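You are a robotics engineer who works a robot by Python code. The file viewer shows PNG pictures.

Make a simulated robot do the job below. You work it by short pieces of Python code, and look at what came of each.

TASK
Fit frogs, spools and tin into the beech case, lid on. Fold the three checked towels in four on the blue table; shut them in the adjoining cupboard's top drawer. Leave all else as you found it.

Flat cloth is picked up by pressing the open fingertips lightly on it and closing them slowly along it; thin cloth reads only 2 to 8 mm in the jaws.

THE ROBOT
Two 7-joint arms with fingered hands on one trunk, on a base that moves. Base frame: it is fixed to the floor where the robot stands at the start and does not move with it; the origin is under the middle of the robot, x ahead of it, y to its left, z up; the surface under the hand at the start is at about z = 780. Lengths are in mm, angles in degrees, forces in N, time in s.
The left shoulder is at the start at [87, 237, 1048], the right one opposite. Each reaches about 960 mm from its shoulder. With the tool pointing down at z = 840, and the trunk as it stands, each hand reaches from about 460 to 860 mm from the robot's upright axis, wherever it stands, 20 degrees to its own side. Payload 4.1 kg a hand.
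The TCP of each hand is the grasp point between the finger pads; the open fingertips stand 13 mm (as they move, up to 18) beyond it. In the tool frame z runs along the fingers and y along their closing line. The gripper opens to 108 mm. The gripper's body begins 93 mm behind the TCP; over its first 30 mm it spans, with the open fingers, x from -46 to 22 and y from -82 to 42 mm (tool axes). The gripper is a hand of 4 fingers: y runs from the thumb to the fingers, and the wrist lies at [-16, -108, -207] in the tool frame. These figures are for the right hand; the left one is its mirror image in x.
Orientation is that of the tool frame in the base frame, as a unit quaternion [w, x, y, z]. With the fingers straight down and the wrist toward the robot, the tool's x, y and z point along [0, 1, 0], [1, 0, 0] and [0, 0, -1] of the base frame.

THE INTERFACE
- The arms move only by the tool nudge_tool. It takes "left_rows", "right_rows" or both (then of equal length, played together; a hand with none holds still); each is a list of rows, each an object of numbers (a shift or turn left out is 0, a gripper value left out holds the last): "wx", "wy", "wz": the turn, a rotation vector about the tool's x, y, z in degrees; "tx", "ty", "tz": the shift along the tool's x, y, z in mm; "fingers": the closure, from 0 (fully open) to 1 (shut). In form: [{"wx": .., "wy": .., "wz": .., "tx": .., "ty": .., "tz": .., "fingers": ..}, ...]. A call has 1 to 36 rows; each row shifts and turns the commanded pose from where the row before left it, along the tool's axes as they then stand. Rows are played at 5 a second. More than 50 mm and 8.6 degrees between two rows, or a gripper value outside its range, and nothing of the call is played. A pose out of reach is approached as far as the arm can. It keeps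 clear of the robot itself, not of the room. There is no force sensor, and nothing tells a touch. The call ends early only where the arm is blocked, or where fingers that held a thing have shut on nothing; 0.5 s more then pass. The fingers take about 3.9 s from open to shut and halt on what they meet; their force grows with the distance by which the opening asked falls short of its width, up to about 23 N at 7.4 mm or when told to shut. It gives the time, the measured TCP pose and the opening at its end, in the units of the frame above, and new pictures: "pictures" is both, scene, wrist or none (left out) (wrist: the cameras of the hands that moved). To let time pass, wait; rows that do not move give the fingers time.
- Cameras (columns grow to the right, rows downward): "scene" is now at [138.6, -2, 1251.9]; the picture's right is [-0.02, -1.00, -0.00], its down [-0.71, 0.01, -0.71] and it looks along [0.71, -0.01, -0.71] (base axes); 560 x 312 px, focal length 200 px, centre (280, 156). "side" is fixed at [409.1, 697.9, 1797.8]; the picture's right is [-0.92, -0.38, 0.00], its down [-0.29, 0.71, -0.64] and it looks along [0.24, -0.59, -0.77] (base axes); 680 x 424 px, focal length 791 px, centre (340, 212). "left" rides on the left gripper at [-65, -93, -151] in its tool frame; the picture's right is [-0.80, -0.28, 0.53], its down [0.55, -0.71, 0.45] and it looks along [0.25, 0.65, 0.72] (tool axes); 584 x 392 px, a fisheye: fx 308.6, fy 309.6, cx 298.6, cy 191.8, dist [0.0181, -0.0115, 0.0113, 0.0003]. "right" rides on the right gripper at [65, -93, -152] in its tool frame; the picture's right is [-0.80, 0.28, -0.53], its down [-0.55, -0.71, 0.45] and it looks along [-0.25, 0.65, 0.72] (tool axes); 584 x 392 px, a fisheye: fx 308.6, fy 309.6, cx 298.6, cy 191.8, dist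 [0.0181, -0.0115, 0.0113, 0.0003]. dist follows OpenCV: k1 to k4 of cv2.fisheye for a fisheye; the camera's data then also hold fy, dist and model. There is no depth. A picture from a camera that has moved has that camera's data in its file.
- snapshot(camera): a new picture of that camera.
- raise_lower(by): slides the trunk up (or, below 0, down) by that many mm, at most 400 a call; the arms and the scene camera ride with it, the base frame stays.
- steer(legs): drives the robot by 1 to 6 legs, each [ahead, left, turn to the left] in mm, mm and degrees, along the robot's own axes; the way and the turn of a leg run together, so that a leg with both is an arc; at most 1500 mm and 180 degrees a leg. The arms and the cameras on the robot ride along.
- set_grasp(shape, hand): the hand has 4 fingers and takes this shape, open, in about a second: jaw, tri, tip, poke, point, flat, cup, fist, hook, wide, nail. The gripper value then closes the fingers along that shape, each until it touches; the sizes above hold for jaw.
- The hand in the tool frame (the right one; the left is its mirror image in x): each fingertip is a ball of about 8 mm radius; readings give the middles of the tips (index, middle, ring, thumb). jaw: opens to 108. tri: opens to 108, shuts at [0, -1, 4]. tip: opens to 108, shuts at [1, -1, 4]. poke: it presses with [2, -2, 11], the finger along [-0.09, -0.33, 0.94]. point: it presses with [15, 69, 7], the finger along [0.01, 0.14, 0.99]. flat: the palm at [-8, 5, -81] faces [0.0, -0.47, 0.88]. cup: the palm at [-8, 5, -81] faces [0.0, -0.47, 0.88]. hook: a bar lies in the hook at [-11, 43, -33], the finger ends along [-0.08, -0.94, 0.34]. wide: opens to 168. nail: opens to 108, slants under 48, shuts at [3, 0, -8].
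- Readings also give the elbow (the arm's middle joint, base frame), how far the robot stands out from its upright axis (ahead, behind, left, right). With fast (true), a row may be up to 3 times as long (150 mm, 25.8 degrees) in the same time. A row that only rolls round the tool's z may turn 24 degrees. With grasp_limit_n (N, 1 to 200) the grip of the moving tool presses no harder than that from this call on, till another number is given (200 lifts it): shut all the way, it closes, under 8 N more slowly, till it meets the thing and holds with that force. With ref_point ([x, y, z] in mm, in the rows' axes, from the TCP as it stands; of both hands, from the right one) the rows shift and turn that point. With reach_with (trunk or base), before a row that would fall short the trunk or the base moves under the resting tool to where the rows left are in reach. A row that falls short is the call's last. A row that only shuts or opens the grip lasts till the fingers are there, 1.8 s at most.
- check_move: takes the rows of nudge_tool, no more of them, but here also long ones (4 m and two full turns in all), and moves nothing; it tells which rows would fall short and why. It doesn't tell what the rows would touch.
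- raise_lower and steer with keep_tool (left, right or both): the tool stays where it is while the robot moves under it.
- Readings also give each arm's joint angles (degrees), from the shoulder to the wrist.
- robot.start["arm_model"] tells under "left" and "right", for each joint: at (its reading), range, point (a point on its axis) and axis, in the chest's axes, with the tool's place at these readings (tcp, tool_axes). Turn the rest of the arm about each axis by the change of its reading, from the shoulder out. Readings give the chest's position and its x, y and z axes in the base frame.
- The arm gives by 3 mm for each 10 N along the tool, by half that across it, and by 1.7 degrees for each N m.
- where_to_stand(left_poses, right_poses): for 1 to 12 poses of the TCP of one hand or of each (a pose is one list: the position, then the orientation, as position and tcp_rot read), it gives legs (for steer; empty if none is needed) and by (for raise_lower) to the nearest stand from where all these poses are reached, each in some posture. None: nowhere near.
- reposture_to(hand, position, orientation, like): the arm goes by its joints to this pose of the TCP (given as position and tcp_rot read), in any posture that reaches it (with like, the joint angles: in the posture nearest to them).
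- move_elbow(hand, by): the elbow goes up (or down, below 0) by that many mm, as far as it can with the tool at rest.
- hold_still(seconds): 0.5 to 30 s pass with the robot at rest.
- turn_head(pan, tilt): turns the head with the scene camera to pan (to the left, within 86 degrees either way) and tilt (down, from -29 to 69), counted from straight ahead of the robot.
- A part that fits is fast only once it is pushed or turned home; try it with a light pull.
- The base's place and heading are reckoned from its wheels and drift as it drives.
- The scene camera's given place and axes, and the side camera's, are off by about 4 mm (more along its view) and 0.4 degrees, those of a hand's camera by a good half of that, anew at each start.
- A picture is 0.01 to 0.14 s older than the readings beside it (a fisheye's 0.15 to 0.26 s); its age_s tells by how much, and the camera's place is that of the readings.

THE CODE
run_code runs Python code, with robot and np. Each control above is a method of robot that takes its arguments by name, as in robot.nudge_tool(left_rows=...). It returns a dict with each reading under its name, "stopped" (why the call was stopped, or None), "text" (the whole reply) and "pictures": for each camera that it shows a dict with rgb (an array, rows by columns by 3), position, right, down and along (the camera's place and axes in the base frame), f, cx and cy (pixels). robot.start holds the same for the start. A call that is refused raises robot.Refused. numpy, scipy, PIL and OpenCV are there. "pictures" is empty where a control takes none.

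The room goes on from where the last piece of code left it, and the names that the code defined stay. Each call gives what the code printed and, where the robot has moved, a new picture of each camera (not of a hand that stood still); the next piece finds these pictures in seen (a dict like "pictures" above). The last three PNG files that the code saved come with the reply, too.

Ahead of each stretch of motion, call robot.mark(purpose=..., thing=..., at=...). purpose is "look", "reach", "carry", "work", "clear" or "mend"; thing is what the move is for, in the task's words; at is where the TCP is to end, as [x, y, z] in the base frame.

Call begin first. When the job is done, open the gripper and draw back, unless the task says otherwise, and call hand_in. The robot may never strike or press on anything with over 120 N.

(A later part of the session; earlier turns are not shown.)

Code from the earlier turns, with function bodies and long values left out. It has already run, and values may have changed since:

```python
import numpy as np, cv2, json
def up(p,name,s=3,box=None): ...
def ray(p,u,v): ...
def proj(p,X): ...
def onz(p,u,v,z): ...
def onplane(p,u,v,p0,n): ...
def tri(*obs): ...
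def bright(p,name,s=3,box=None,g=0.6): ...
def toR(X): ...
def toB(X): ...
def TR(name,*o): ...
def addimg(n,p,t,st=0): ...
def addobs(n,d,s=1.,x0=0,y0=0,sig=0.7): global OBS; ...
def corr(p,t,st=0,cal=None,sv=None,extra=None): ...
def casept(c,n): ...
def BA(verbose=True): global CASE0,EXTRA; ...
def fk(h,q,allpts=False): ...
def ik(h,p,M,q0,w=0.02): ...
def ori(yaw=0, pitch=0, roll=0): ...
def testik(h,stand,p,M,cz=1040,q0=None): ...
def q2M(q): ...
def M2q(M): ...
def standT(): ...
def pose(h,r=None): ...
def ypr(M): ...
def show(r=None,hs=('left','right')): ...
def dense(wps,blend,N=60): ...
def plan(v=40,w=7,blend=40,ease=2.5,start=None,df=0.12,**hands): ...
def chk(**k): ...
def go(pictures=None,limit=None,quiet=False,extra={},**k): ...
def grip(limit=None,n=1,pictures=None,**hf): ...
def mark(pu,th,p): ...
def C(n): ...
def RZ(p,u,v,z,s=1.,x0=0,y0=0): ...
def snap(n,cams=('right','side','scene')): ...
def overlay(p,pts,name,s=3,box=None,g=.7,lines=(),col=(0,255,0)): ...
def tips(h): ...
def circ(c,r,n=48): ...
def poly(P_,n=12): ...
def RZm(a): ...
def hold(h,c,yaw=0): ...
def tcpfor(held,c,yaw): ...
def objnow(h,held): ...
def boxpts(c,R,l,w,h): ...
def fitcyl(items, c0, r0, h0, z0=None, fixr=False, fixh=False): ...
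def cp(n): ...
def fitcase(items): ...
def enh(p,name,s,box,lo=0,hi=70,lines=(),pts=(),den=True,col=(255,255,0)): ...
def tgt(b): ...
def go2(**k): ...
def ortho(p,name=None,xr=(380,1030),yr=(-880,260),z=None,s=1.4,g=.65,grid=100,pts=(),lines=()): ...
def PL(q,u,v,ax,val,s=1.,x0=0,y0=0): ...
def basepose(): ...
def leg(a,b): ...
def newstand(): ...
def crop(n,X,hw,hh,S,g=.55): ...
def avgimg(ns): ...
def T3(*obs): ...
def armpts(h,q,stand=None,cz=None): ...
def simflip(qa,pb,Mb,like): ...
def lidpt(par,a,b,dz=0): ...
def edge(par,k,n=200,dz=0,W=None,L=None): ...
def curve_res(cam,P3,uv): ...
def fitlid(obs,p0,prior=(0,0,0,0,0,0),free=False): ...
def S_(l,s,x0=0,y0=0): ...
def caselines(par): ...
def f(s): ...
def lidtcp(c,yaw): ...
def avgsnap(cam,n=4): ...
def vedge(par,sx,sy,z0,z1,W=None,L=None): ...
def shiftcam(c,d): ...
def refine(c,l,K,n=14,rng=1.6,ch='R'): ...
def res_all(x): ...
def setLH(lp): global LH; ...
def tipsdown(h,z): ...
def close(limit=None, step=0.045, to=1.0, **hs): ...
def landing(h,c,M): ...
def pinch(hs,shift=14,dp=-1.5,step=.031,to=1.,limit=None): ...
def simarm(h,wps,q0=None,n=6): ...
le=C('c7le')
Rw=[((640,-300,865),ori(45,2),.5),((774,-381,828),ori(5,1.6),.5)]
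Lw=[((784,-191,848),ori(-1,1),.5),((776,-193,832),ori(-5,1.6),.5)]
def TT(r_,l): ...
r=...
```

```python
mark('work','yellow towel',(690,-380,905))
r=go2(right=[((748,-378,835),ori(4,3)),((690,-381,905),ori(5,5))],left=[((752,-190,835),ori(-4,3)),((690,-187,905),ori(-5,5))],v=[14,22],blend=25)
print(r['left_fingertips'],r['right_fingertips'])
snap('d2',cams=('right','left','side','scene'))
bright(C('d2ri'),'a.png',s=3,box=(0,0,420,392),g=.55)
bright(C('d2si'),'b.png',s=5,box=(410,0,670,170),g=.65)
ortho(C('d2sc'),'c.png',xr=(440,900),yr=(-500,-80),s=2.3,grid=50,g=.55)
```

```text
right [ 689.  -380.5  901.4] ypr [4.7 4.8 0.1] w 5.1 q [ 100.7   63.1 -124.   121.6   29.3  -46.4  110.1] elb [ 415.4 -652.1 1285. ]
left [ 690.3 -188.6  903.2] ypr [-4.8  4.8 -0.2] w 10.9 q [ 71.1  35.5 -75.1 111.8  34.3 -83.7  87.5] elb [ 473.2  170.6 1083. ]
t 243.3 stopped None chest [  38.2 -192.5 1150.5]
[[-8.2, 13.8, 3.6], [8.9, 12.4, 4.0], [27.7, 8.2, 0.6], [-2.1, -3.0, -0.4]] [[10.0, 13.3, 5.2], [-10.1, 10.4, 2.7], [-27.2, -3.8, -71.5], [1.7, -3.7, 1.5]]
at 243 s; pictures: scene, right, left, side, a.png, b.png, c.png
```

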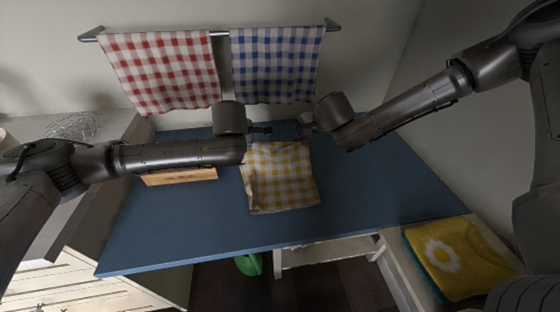

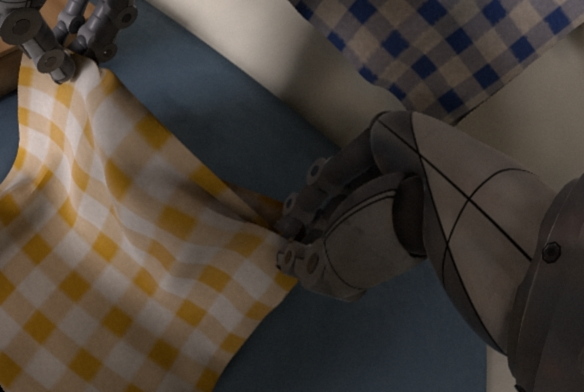

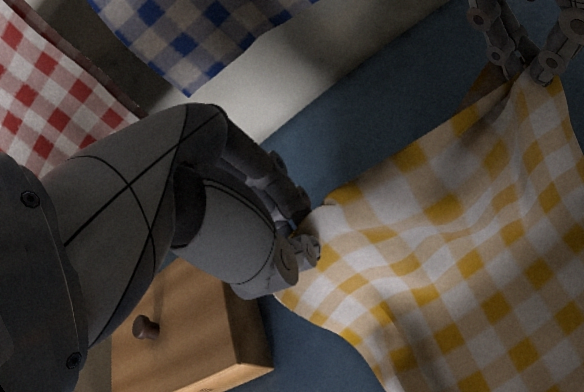

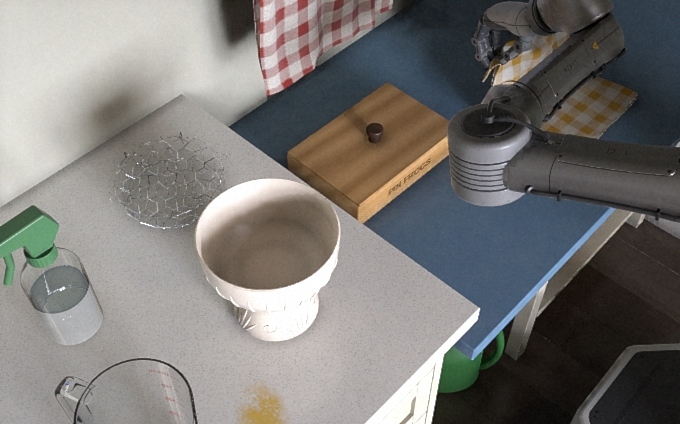

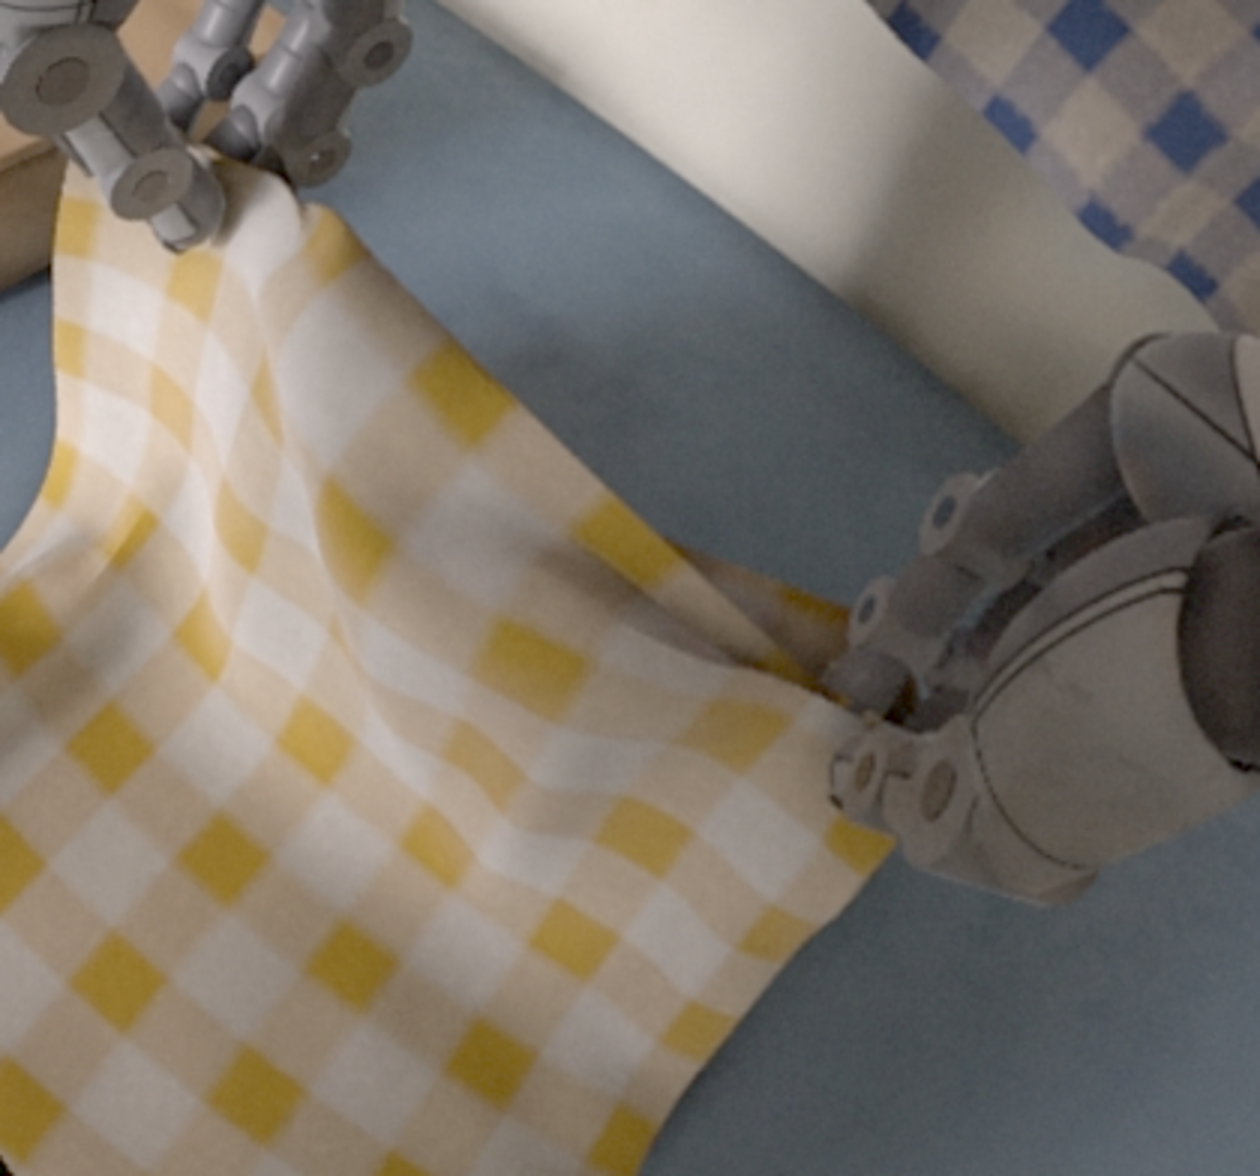

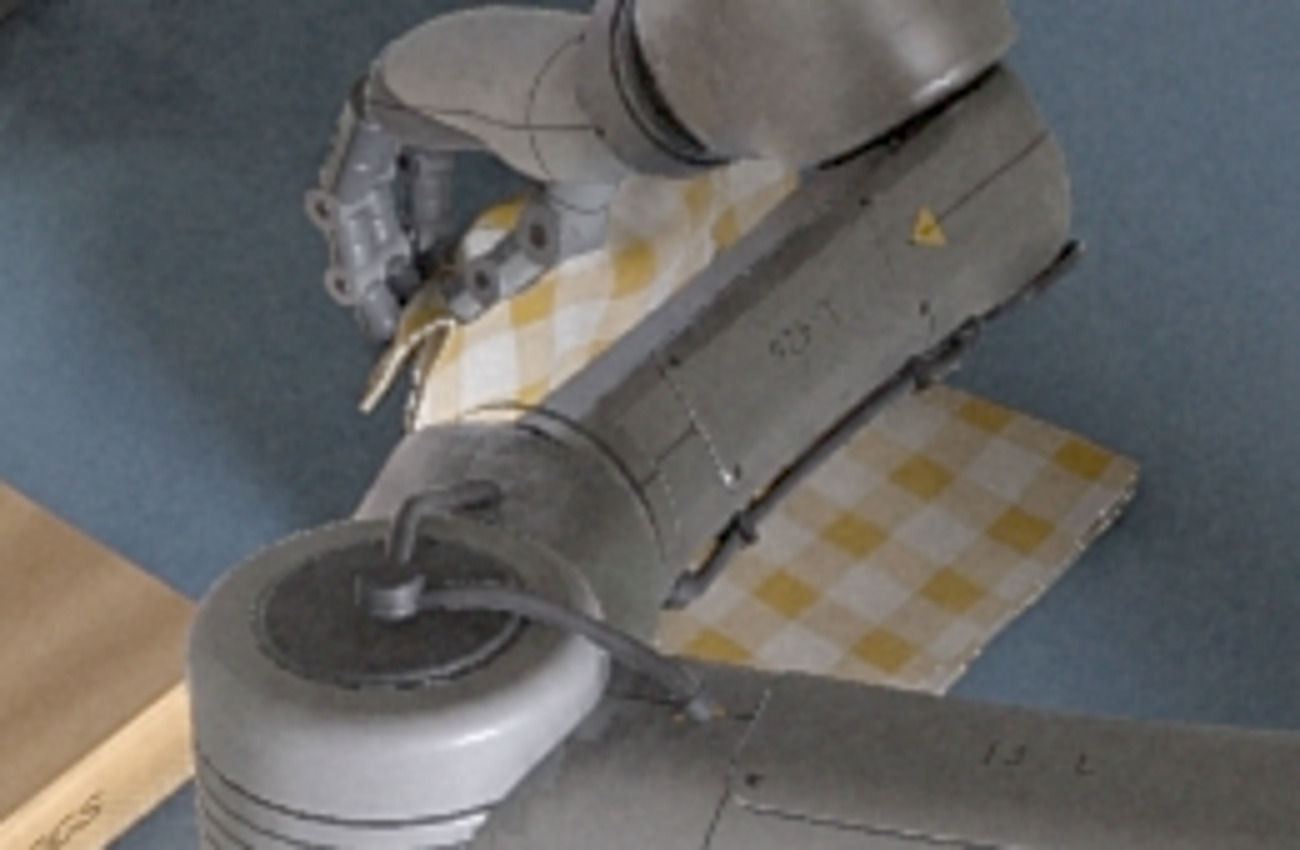

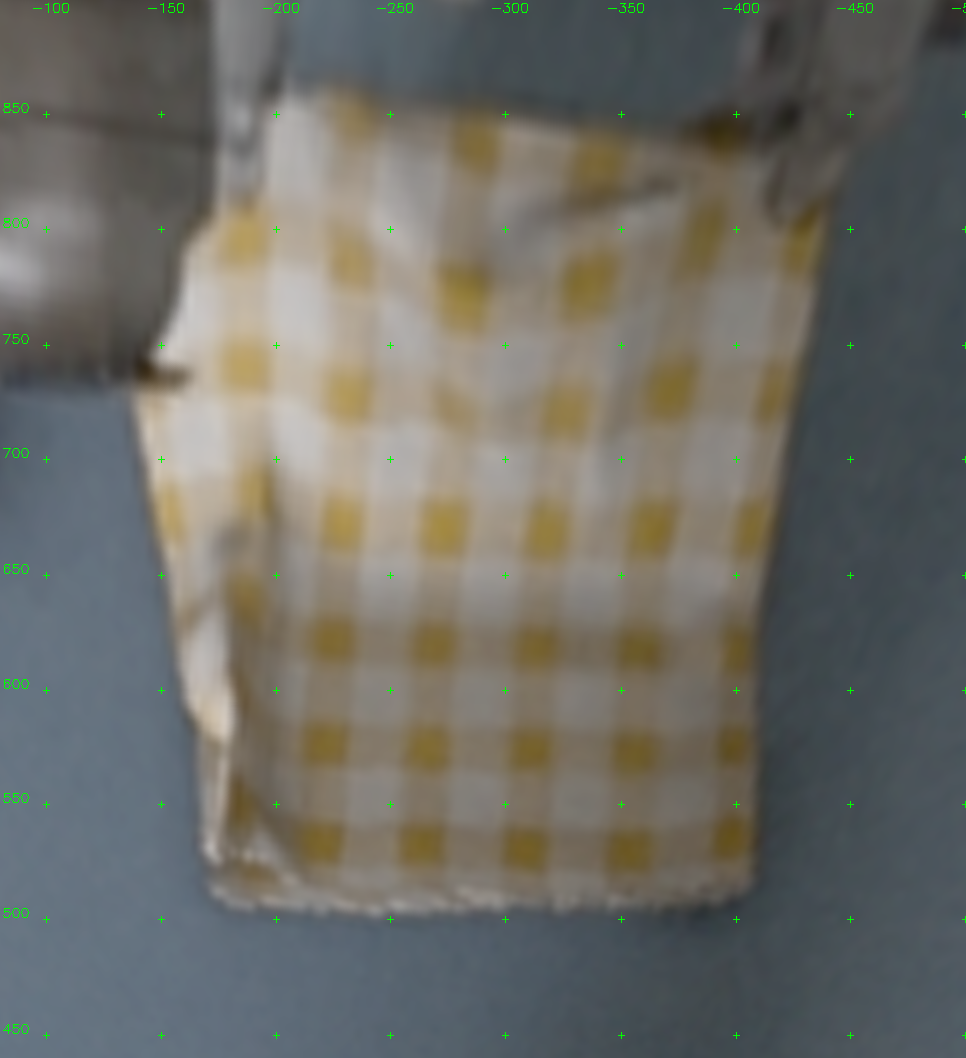

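```python
Rw=[((600,-381,905),ori(8,-2)),((548,-381,855),ori(10,-7)),((532,-381,822),ori(10,-7))]
Lw=[((600,-190,905),ori(-6,0)),((548,-192,855),ori(-7,-3)),((532,-193,822),ori(-7,-3))]
simarm('right',Rw);simarm('left',Lw)
mark('work','yellow towel',Rw[-1][0])
r=go2(right=Rw,left=Lw,v=[24,20,12],blend=[35,18])
snap('d3',cams=('right','left','side','scene'))
bright(C('d3ri'),'a.png',s=3,box=(0,0,420,392),g=.55)
bright(C('d3le'),'b.png',s=3,box=(164,0,584,392),g=.55)
bright(C('d3sc'),'c.png',s=9,box=(220,140,360,240),g=.55)
```

```text
right [ 600 -381  905] q [ 104.   68. -128.  134.   33.  -48.  107.] e 0.0 el [ 390. -671. 1306.] wr [ 502. -411. 1116.]
right [ 548 -381  855] q [  99.   66. -129.  137.   28.  -50.  109.] e 0.0 el [ 399. -675. 1277.] wr [ 470. -411. 1074.]
right [ 532 -381  822] q [  93.   65. -129.  137.   21.  -52.  113.] e 0.0 el [ 407. -677. 1247.] wr [ 454. -411. 1041.]
left [ 600 -190  905] q [ 70.  36. -75. 125.  38. -93.  93.] e 0.0 el [ 470.  177. 1079.] wr [ 494. -163. 1112.]
left [ 548 -192  855] q [ 65.  35. -80. 129.  34. -95.  97.] e 0.0 el [ 460.  176. 1043.] wr [ 453. -164. 1067.]
left [ 532 -193  822] q [ 62.  34. -83. 129.  29. -94.  98.] e 0.0 el [ 451.  175. 1020.] wr [ 437. -165. 1034.]
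right [ 532.3 -382.3  822.2] ypr [ 9.9 -7.1 -0.2] w 3.5 q [  90.9   66.6 -126.   138.4   22.6  -54.6  110. ] elb [ 401.6 -683.9 1237. ]
left [ 531.9 -192.2  821.2] ypr [-6.7 -2.9  0.1] w 10.6 q [ 62.2  33.6 -83.3 129.9  28.7 -95.4  99.3] elb [ 450.5  177.1 1018.9]
t 246.5 stopped None chest [  37.3 -192.4 1148.7]
at 247 s; pictures: scene, right, left, side, a.png, b.png, c.png
```

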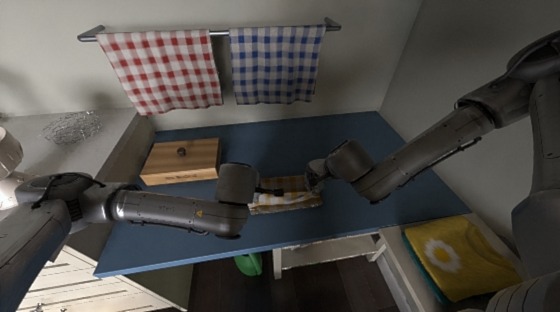

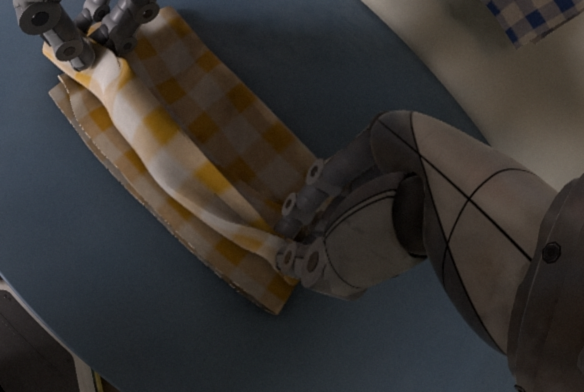

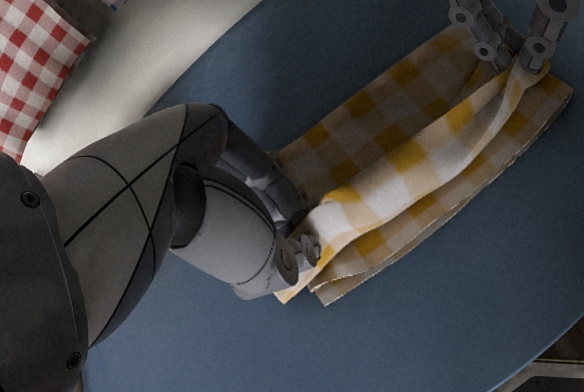

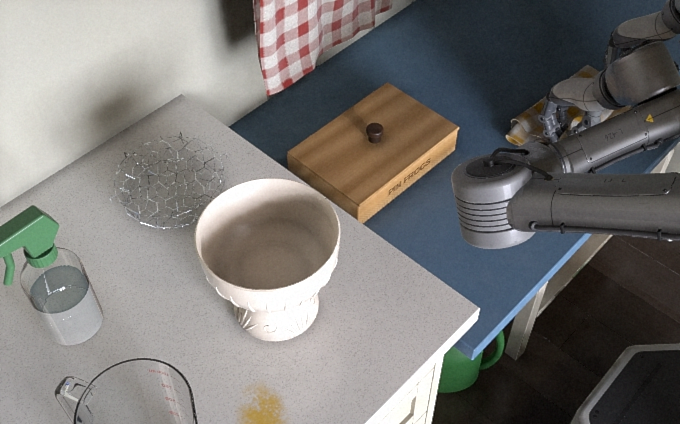

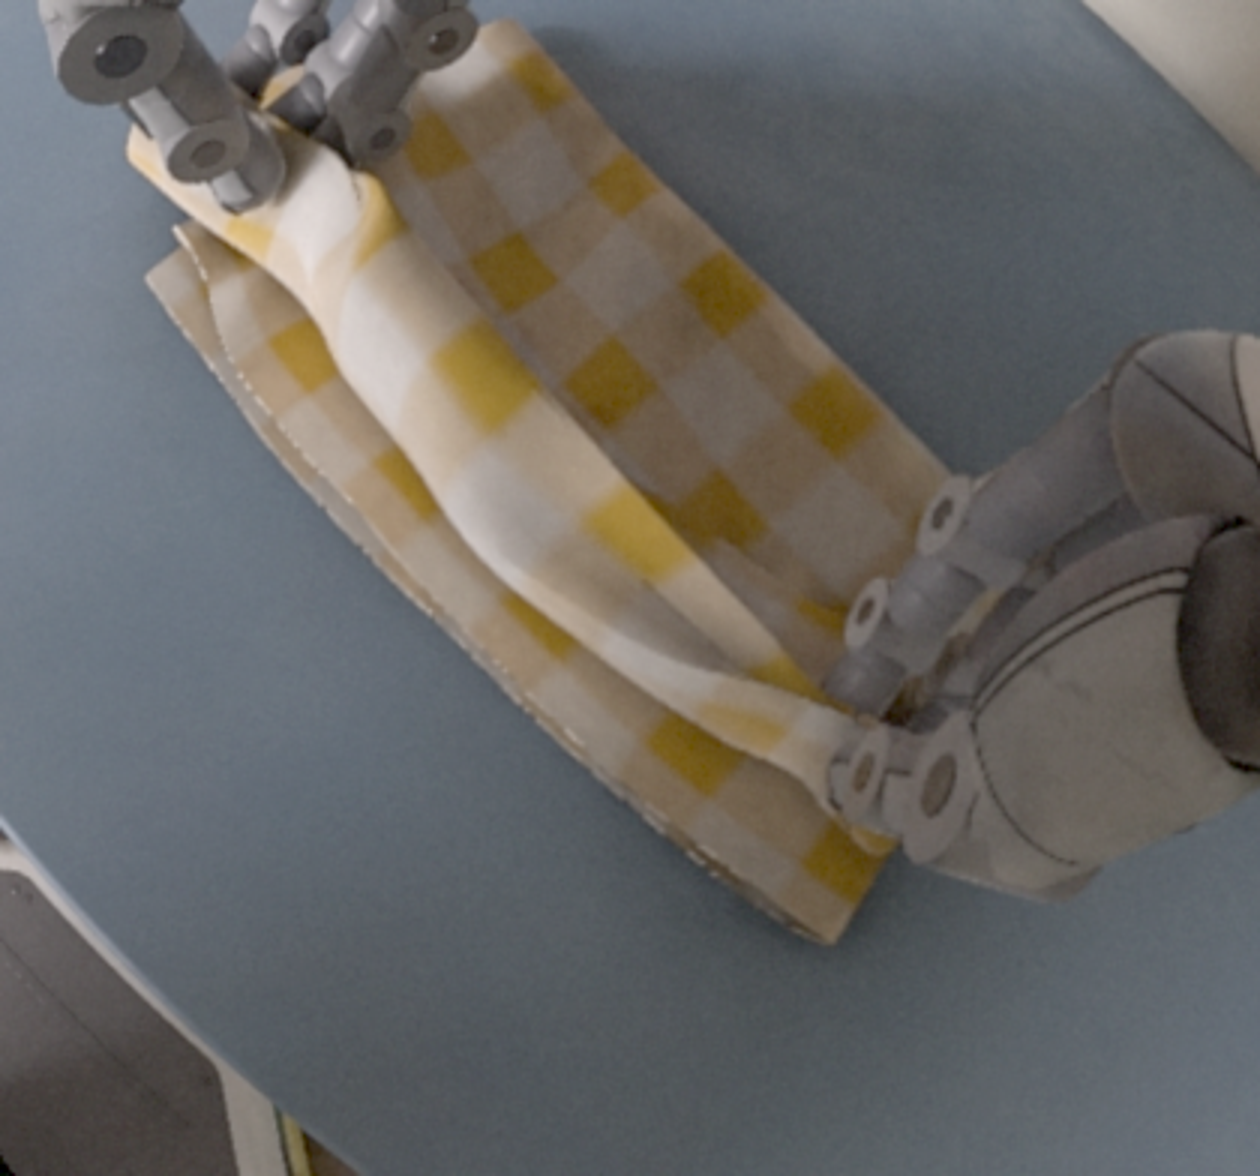

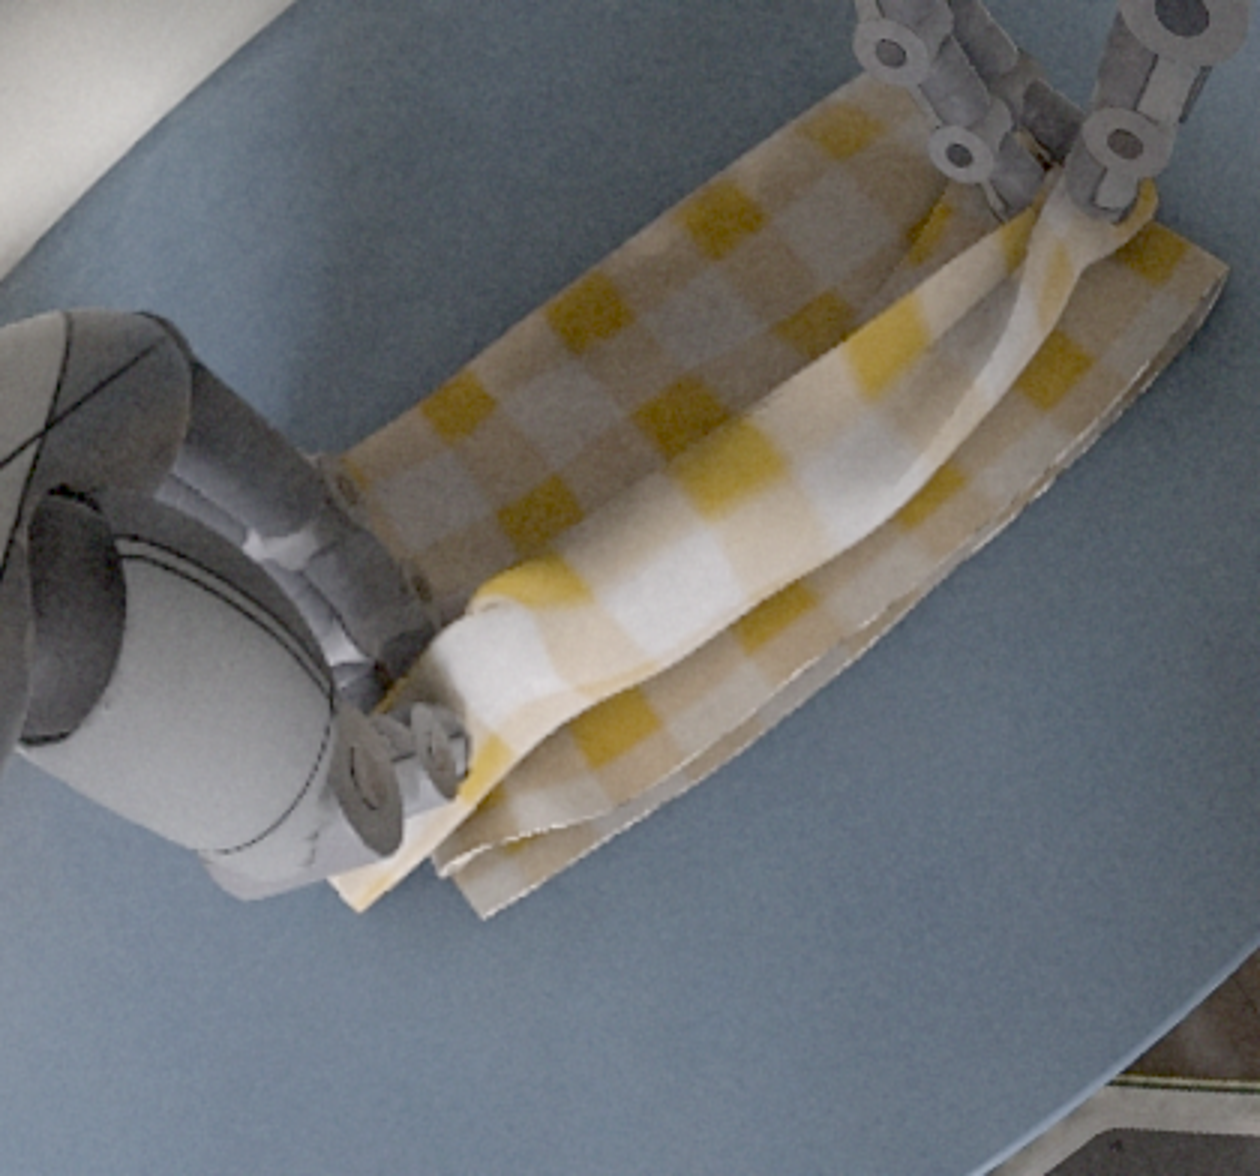

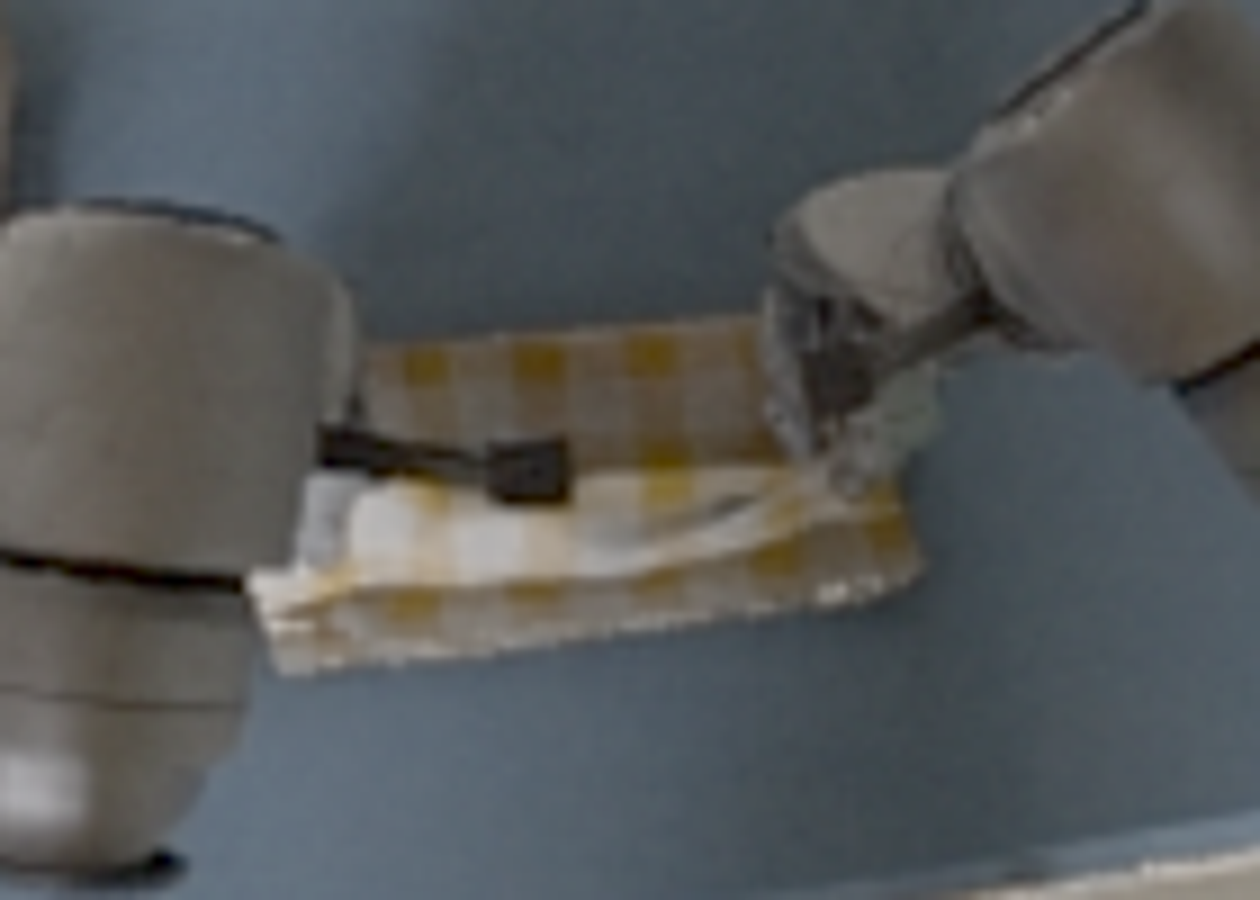

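```python
def TT(n,r_,l): return T3((n+'ri',)+r_+(3,0,0),(n+'le',)+l+(3,164,0))
print('fold row',TT('d3',(835,412),(720,220)),TT('d3',(722,290),(588,313)),'next',TT('d3',(718,520),(815,325)),'corner',TT('d3',(832,942),(1228,268)),TT('d3',(148,280),(487,918)))
mark('mend','yellow towel',(575,-381,872))
r=go2(right=[((575,-381,875),ori(8,6))],left=[((575,-194,875),ori(-7,6))],v=14,w=4)
snap('d4',cams=('right','left','side','scene'))
bright(C('d4ri'),'a.png',s=3,box=(0,0,420,392),g=.55)
bright(C('d4le'),'b.png',s=3,box=(164,0,584,392),g=.55)
bright(C('d4si'),'c.png',s=7,box=(470,30,660,170),g=.65)
```

```text
fold row (array([ 602.1, -327.1,  811.6]), [0.9, 0.9]) (array([ 605.7, -285. ,  812.4]), [1.0, 1.0]) next (array([ 565.1, -324. ,  799.6]), [2.4, 2.4]) corner (array([ 500.3, -399.5,  807.2]), [0.6, 0.6]) (array([ 506.5, -179.9,  790.3]), [0.5, 0.5])
right [ 575.8 -381.1  874.7] ypr [ 8.1  5.7 -0. ] w 3.2 q [  90.3   70.1 -121.7  139.    13.5  -59.6  113.4] elb [ 385.  -699.7 1242. ]
left [ 575.1 -193.4  875.2] ypr [-7.2  5.8  0.1] w 10.6 q [ 66.2  35.4 -81.4 129.7  25.1 -94.9  97.7] elb [ 460.2  179.7 1050. ]
t 248.6 stopped None chest [  37.4 -192.3 1150.1]
at 249 s; pictures: scene, right, left, side, a.png, b.png, c.png
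```

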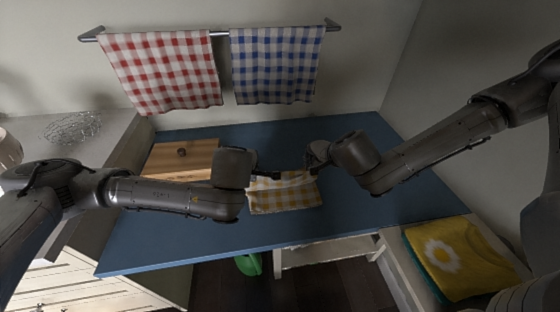

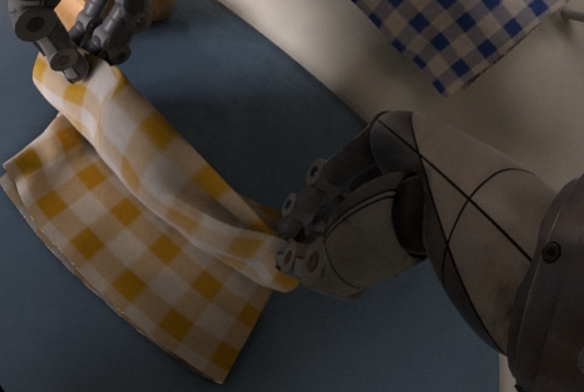

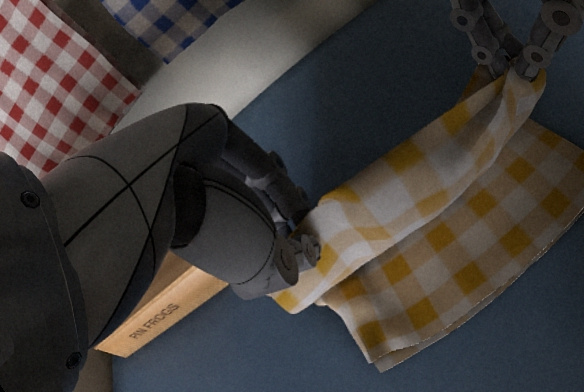

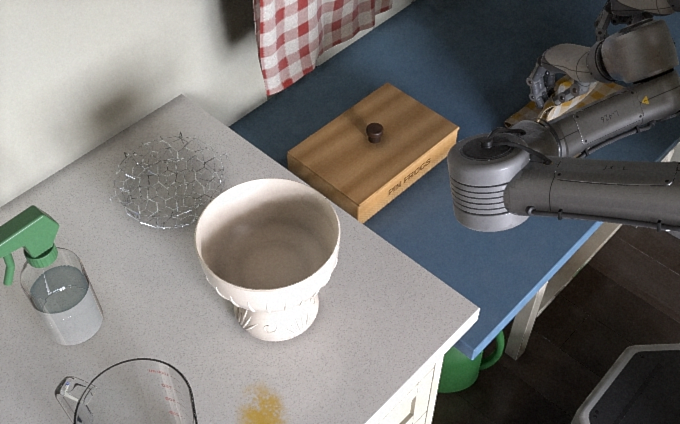

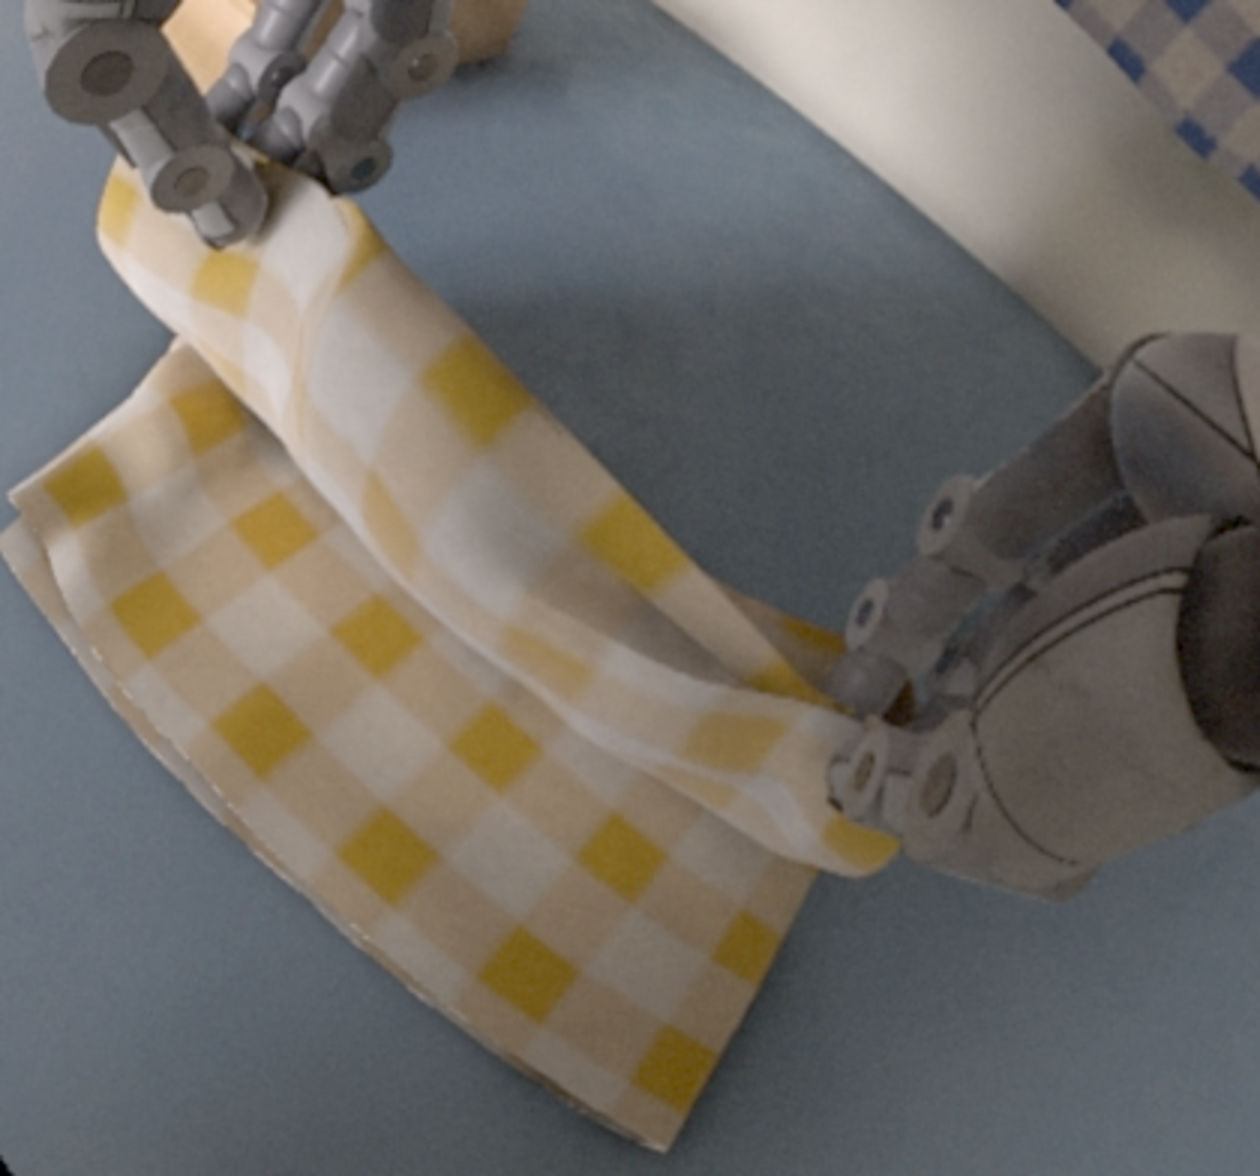

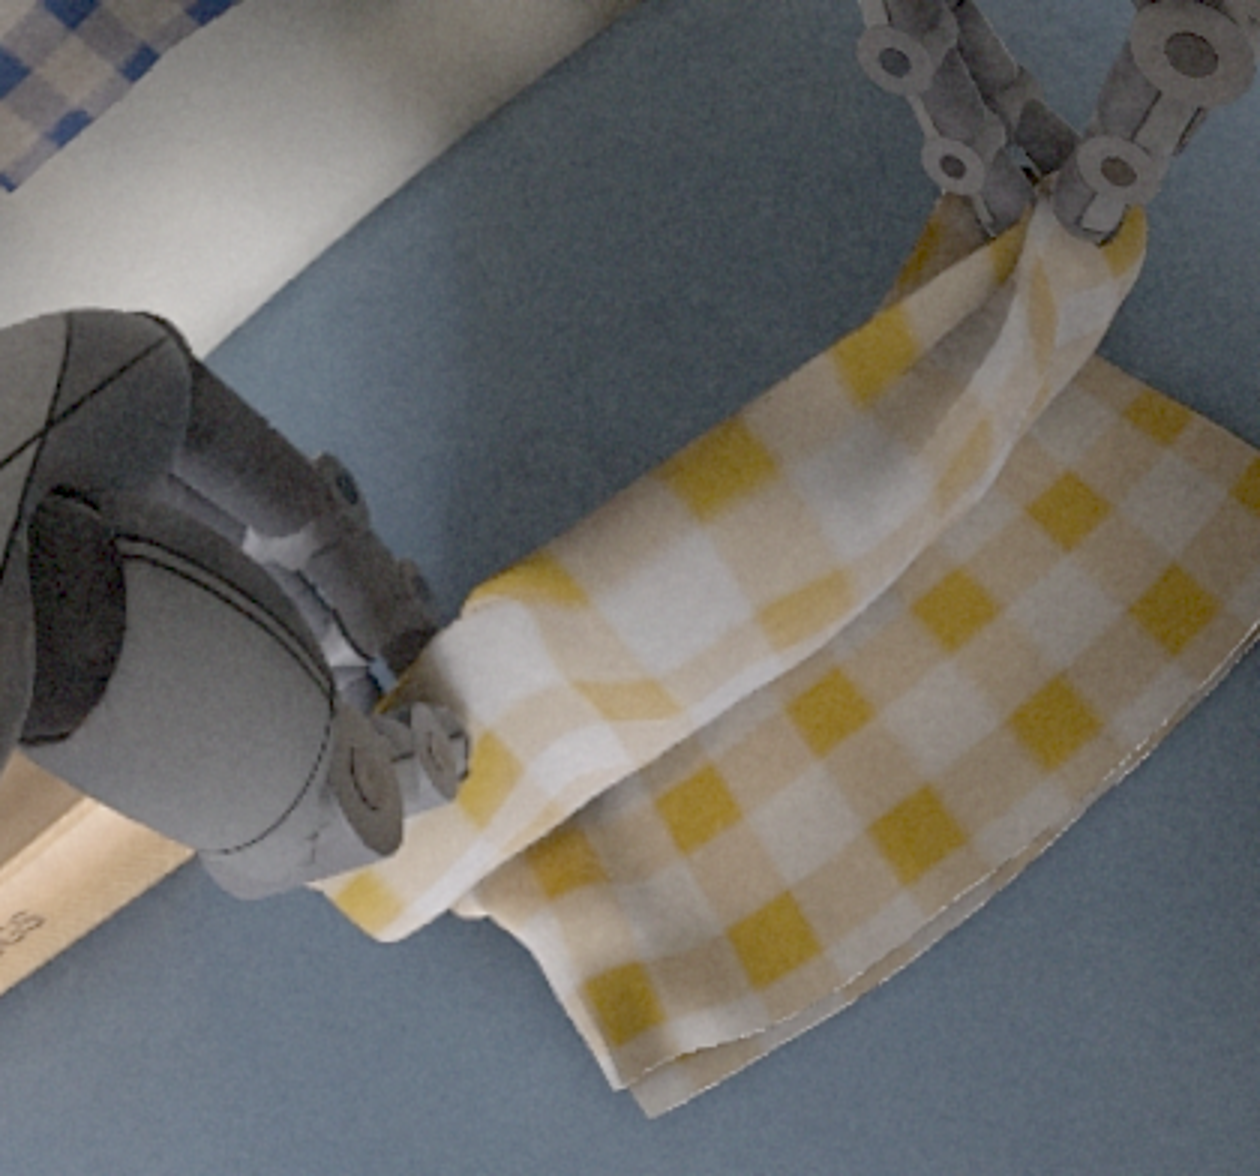

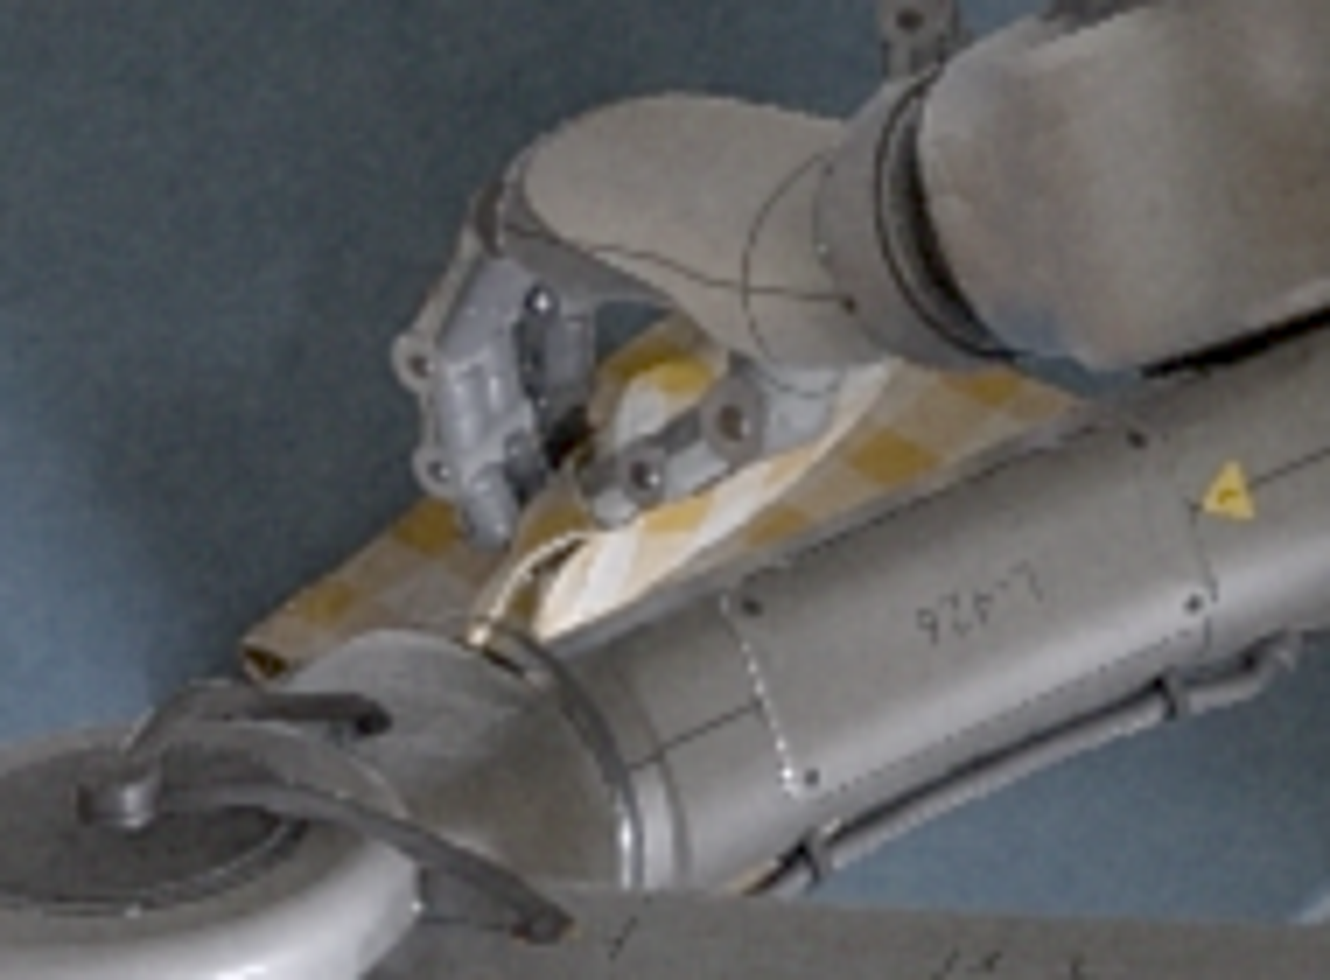

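```python
si=C('d4si')
for z in (795,802,810): print(RZ(si,245,645,z,7,470,30).round(),RZ(si,420,503,z,7,470,30).round(),RZ(si,322,605,z,7,470,30).round(),RZ(si,425,528,z,7,470,30).round())
print(TT('d4',(665,1150),(1330,530))[0] if 0 else RZ(C('d4ri'),665,1150,800,3,0,0),TT('d4',(2,540),(652,1117)))
print('row3 inner',TT('d4',(375,635),(830,710)),'row2',TT('d4',(260,730),(918,832)))
```

```text
[ 646. -171.  795.] [ 644. -247.  795.] [ 640. -197.  795.] [ 638. -240.  795.]
[ 643. -164.  802.] [ 641. -240.  802.] [ 637. -190.  802.] [ 634. -233.  802.]
[ 639. -156.  810.] [ 637. -232.  810.] [ 633. -182.  810.] [ 630. -224.  810.]
[ 501.9 -402.2  800. ] (array([ 508.8, -178.4,  789.5]), [0.0, 0.0])
row3 inner (array([ 564.9, -272. ,  798. ]), [1.4, 1.4]) row2 (array([ 524.6, -269.1,  799. ]), [1.3, 1.3])
at 249 s; pictures: none, as the robot has not moved
```

```python
mark('clear','yellow towel',(522,-381,858))
r=go2(right=[((548,-381,868),ori(9,0),1.),((522,-381,856),ori(11,-8),.62)],left=[((548,-194,868),ori(-7,0),1.),((520,-194,856),ori(-7,-6),.62)],v=12,w=4,df=.07,blend=1,ease=1.5)
snap('d5',cams=('right','left','side','scene'))
bright(C('d5ri'),'a.png',s=3,box=(0,0,420,392),g=.55)
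bright(C('d5le'),'b.png',s=3,box=(164,0,584,392),g=.55)
```

```text
right [ 521.9 -381.1  856.1] ypr [10.7 -7.8 -0.2] w 39.0 q [  95.1   69.3 -125.3  142.5   28.1  -55.   106.8] elb [ 388.2 -691.  1262. ]
left [ 519.8 -194.4  855.4] ypr [-7.1 -6.  -0.1] w 36.8 q [ 64.4  33.8 -78.5 133.   36.9 -98.6  99. ] elb [ 458.2  173.6 1036. ]
t 251.1 stopped None chest [  37.2 -192.5 1150.3]
at 251 s; pictures: scene, right, left, side, a.png, b.png
```

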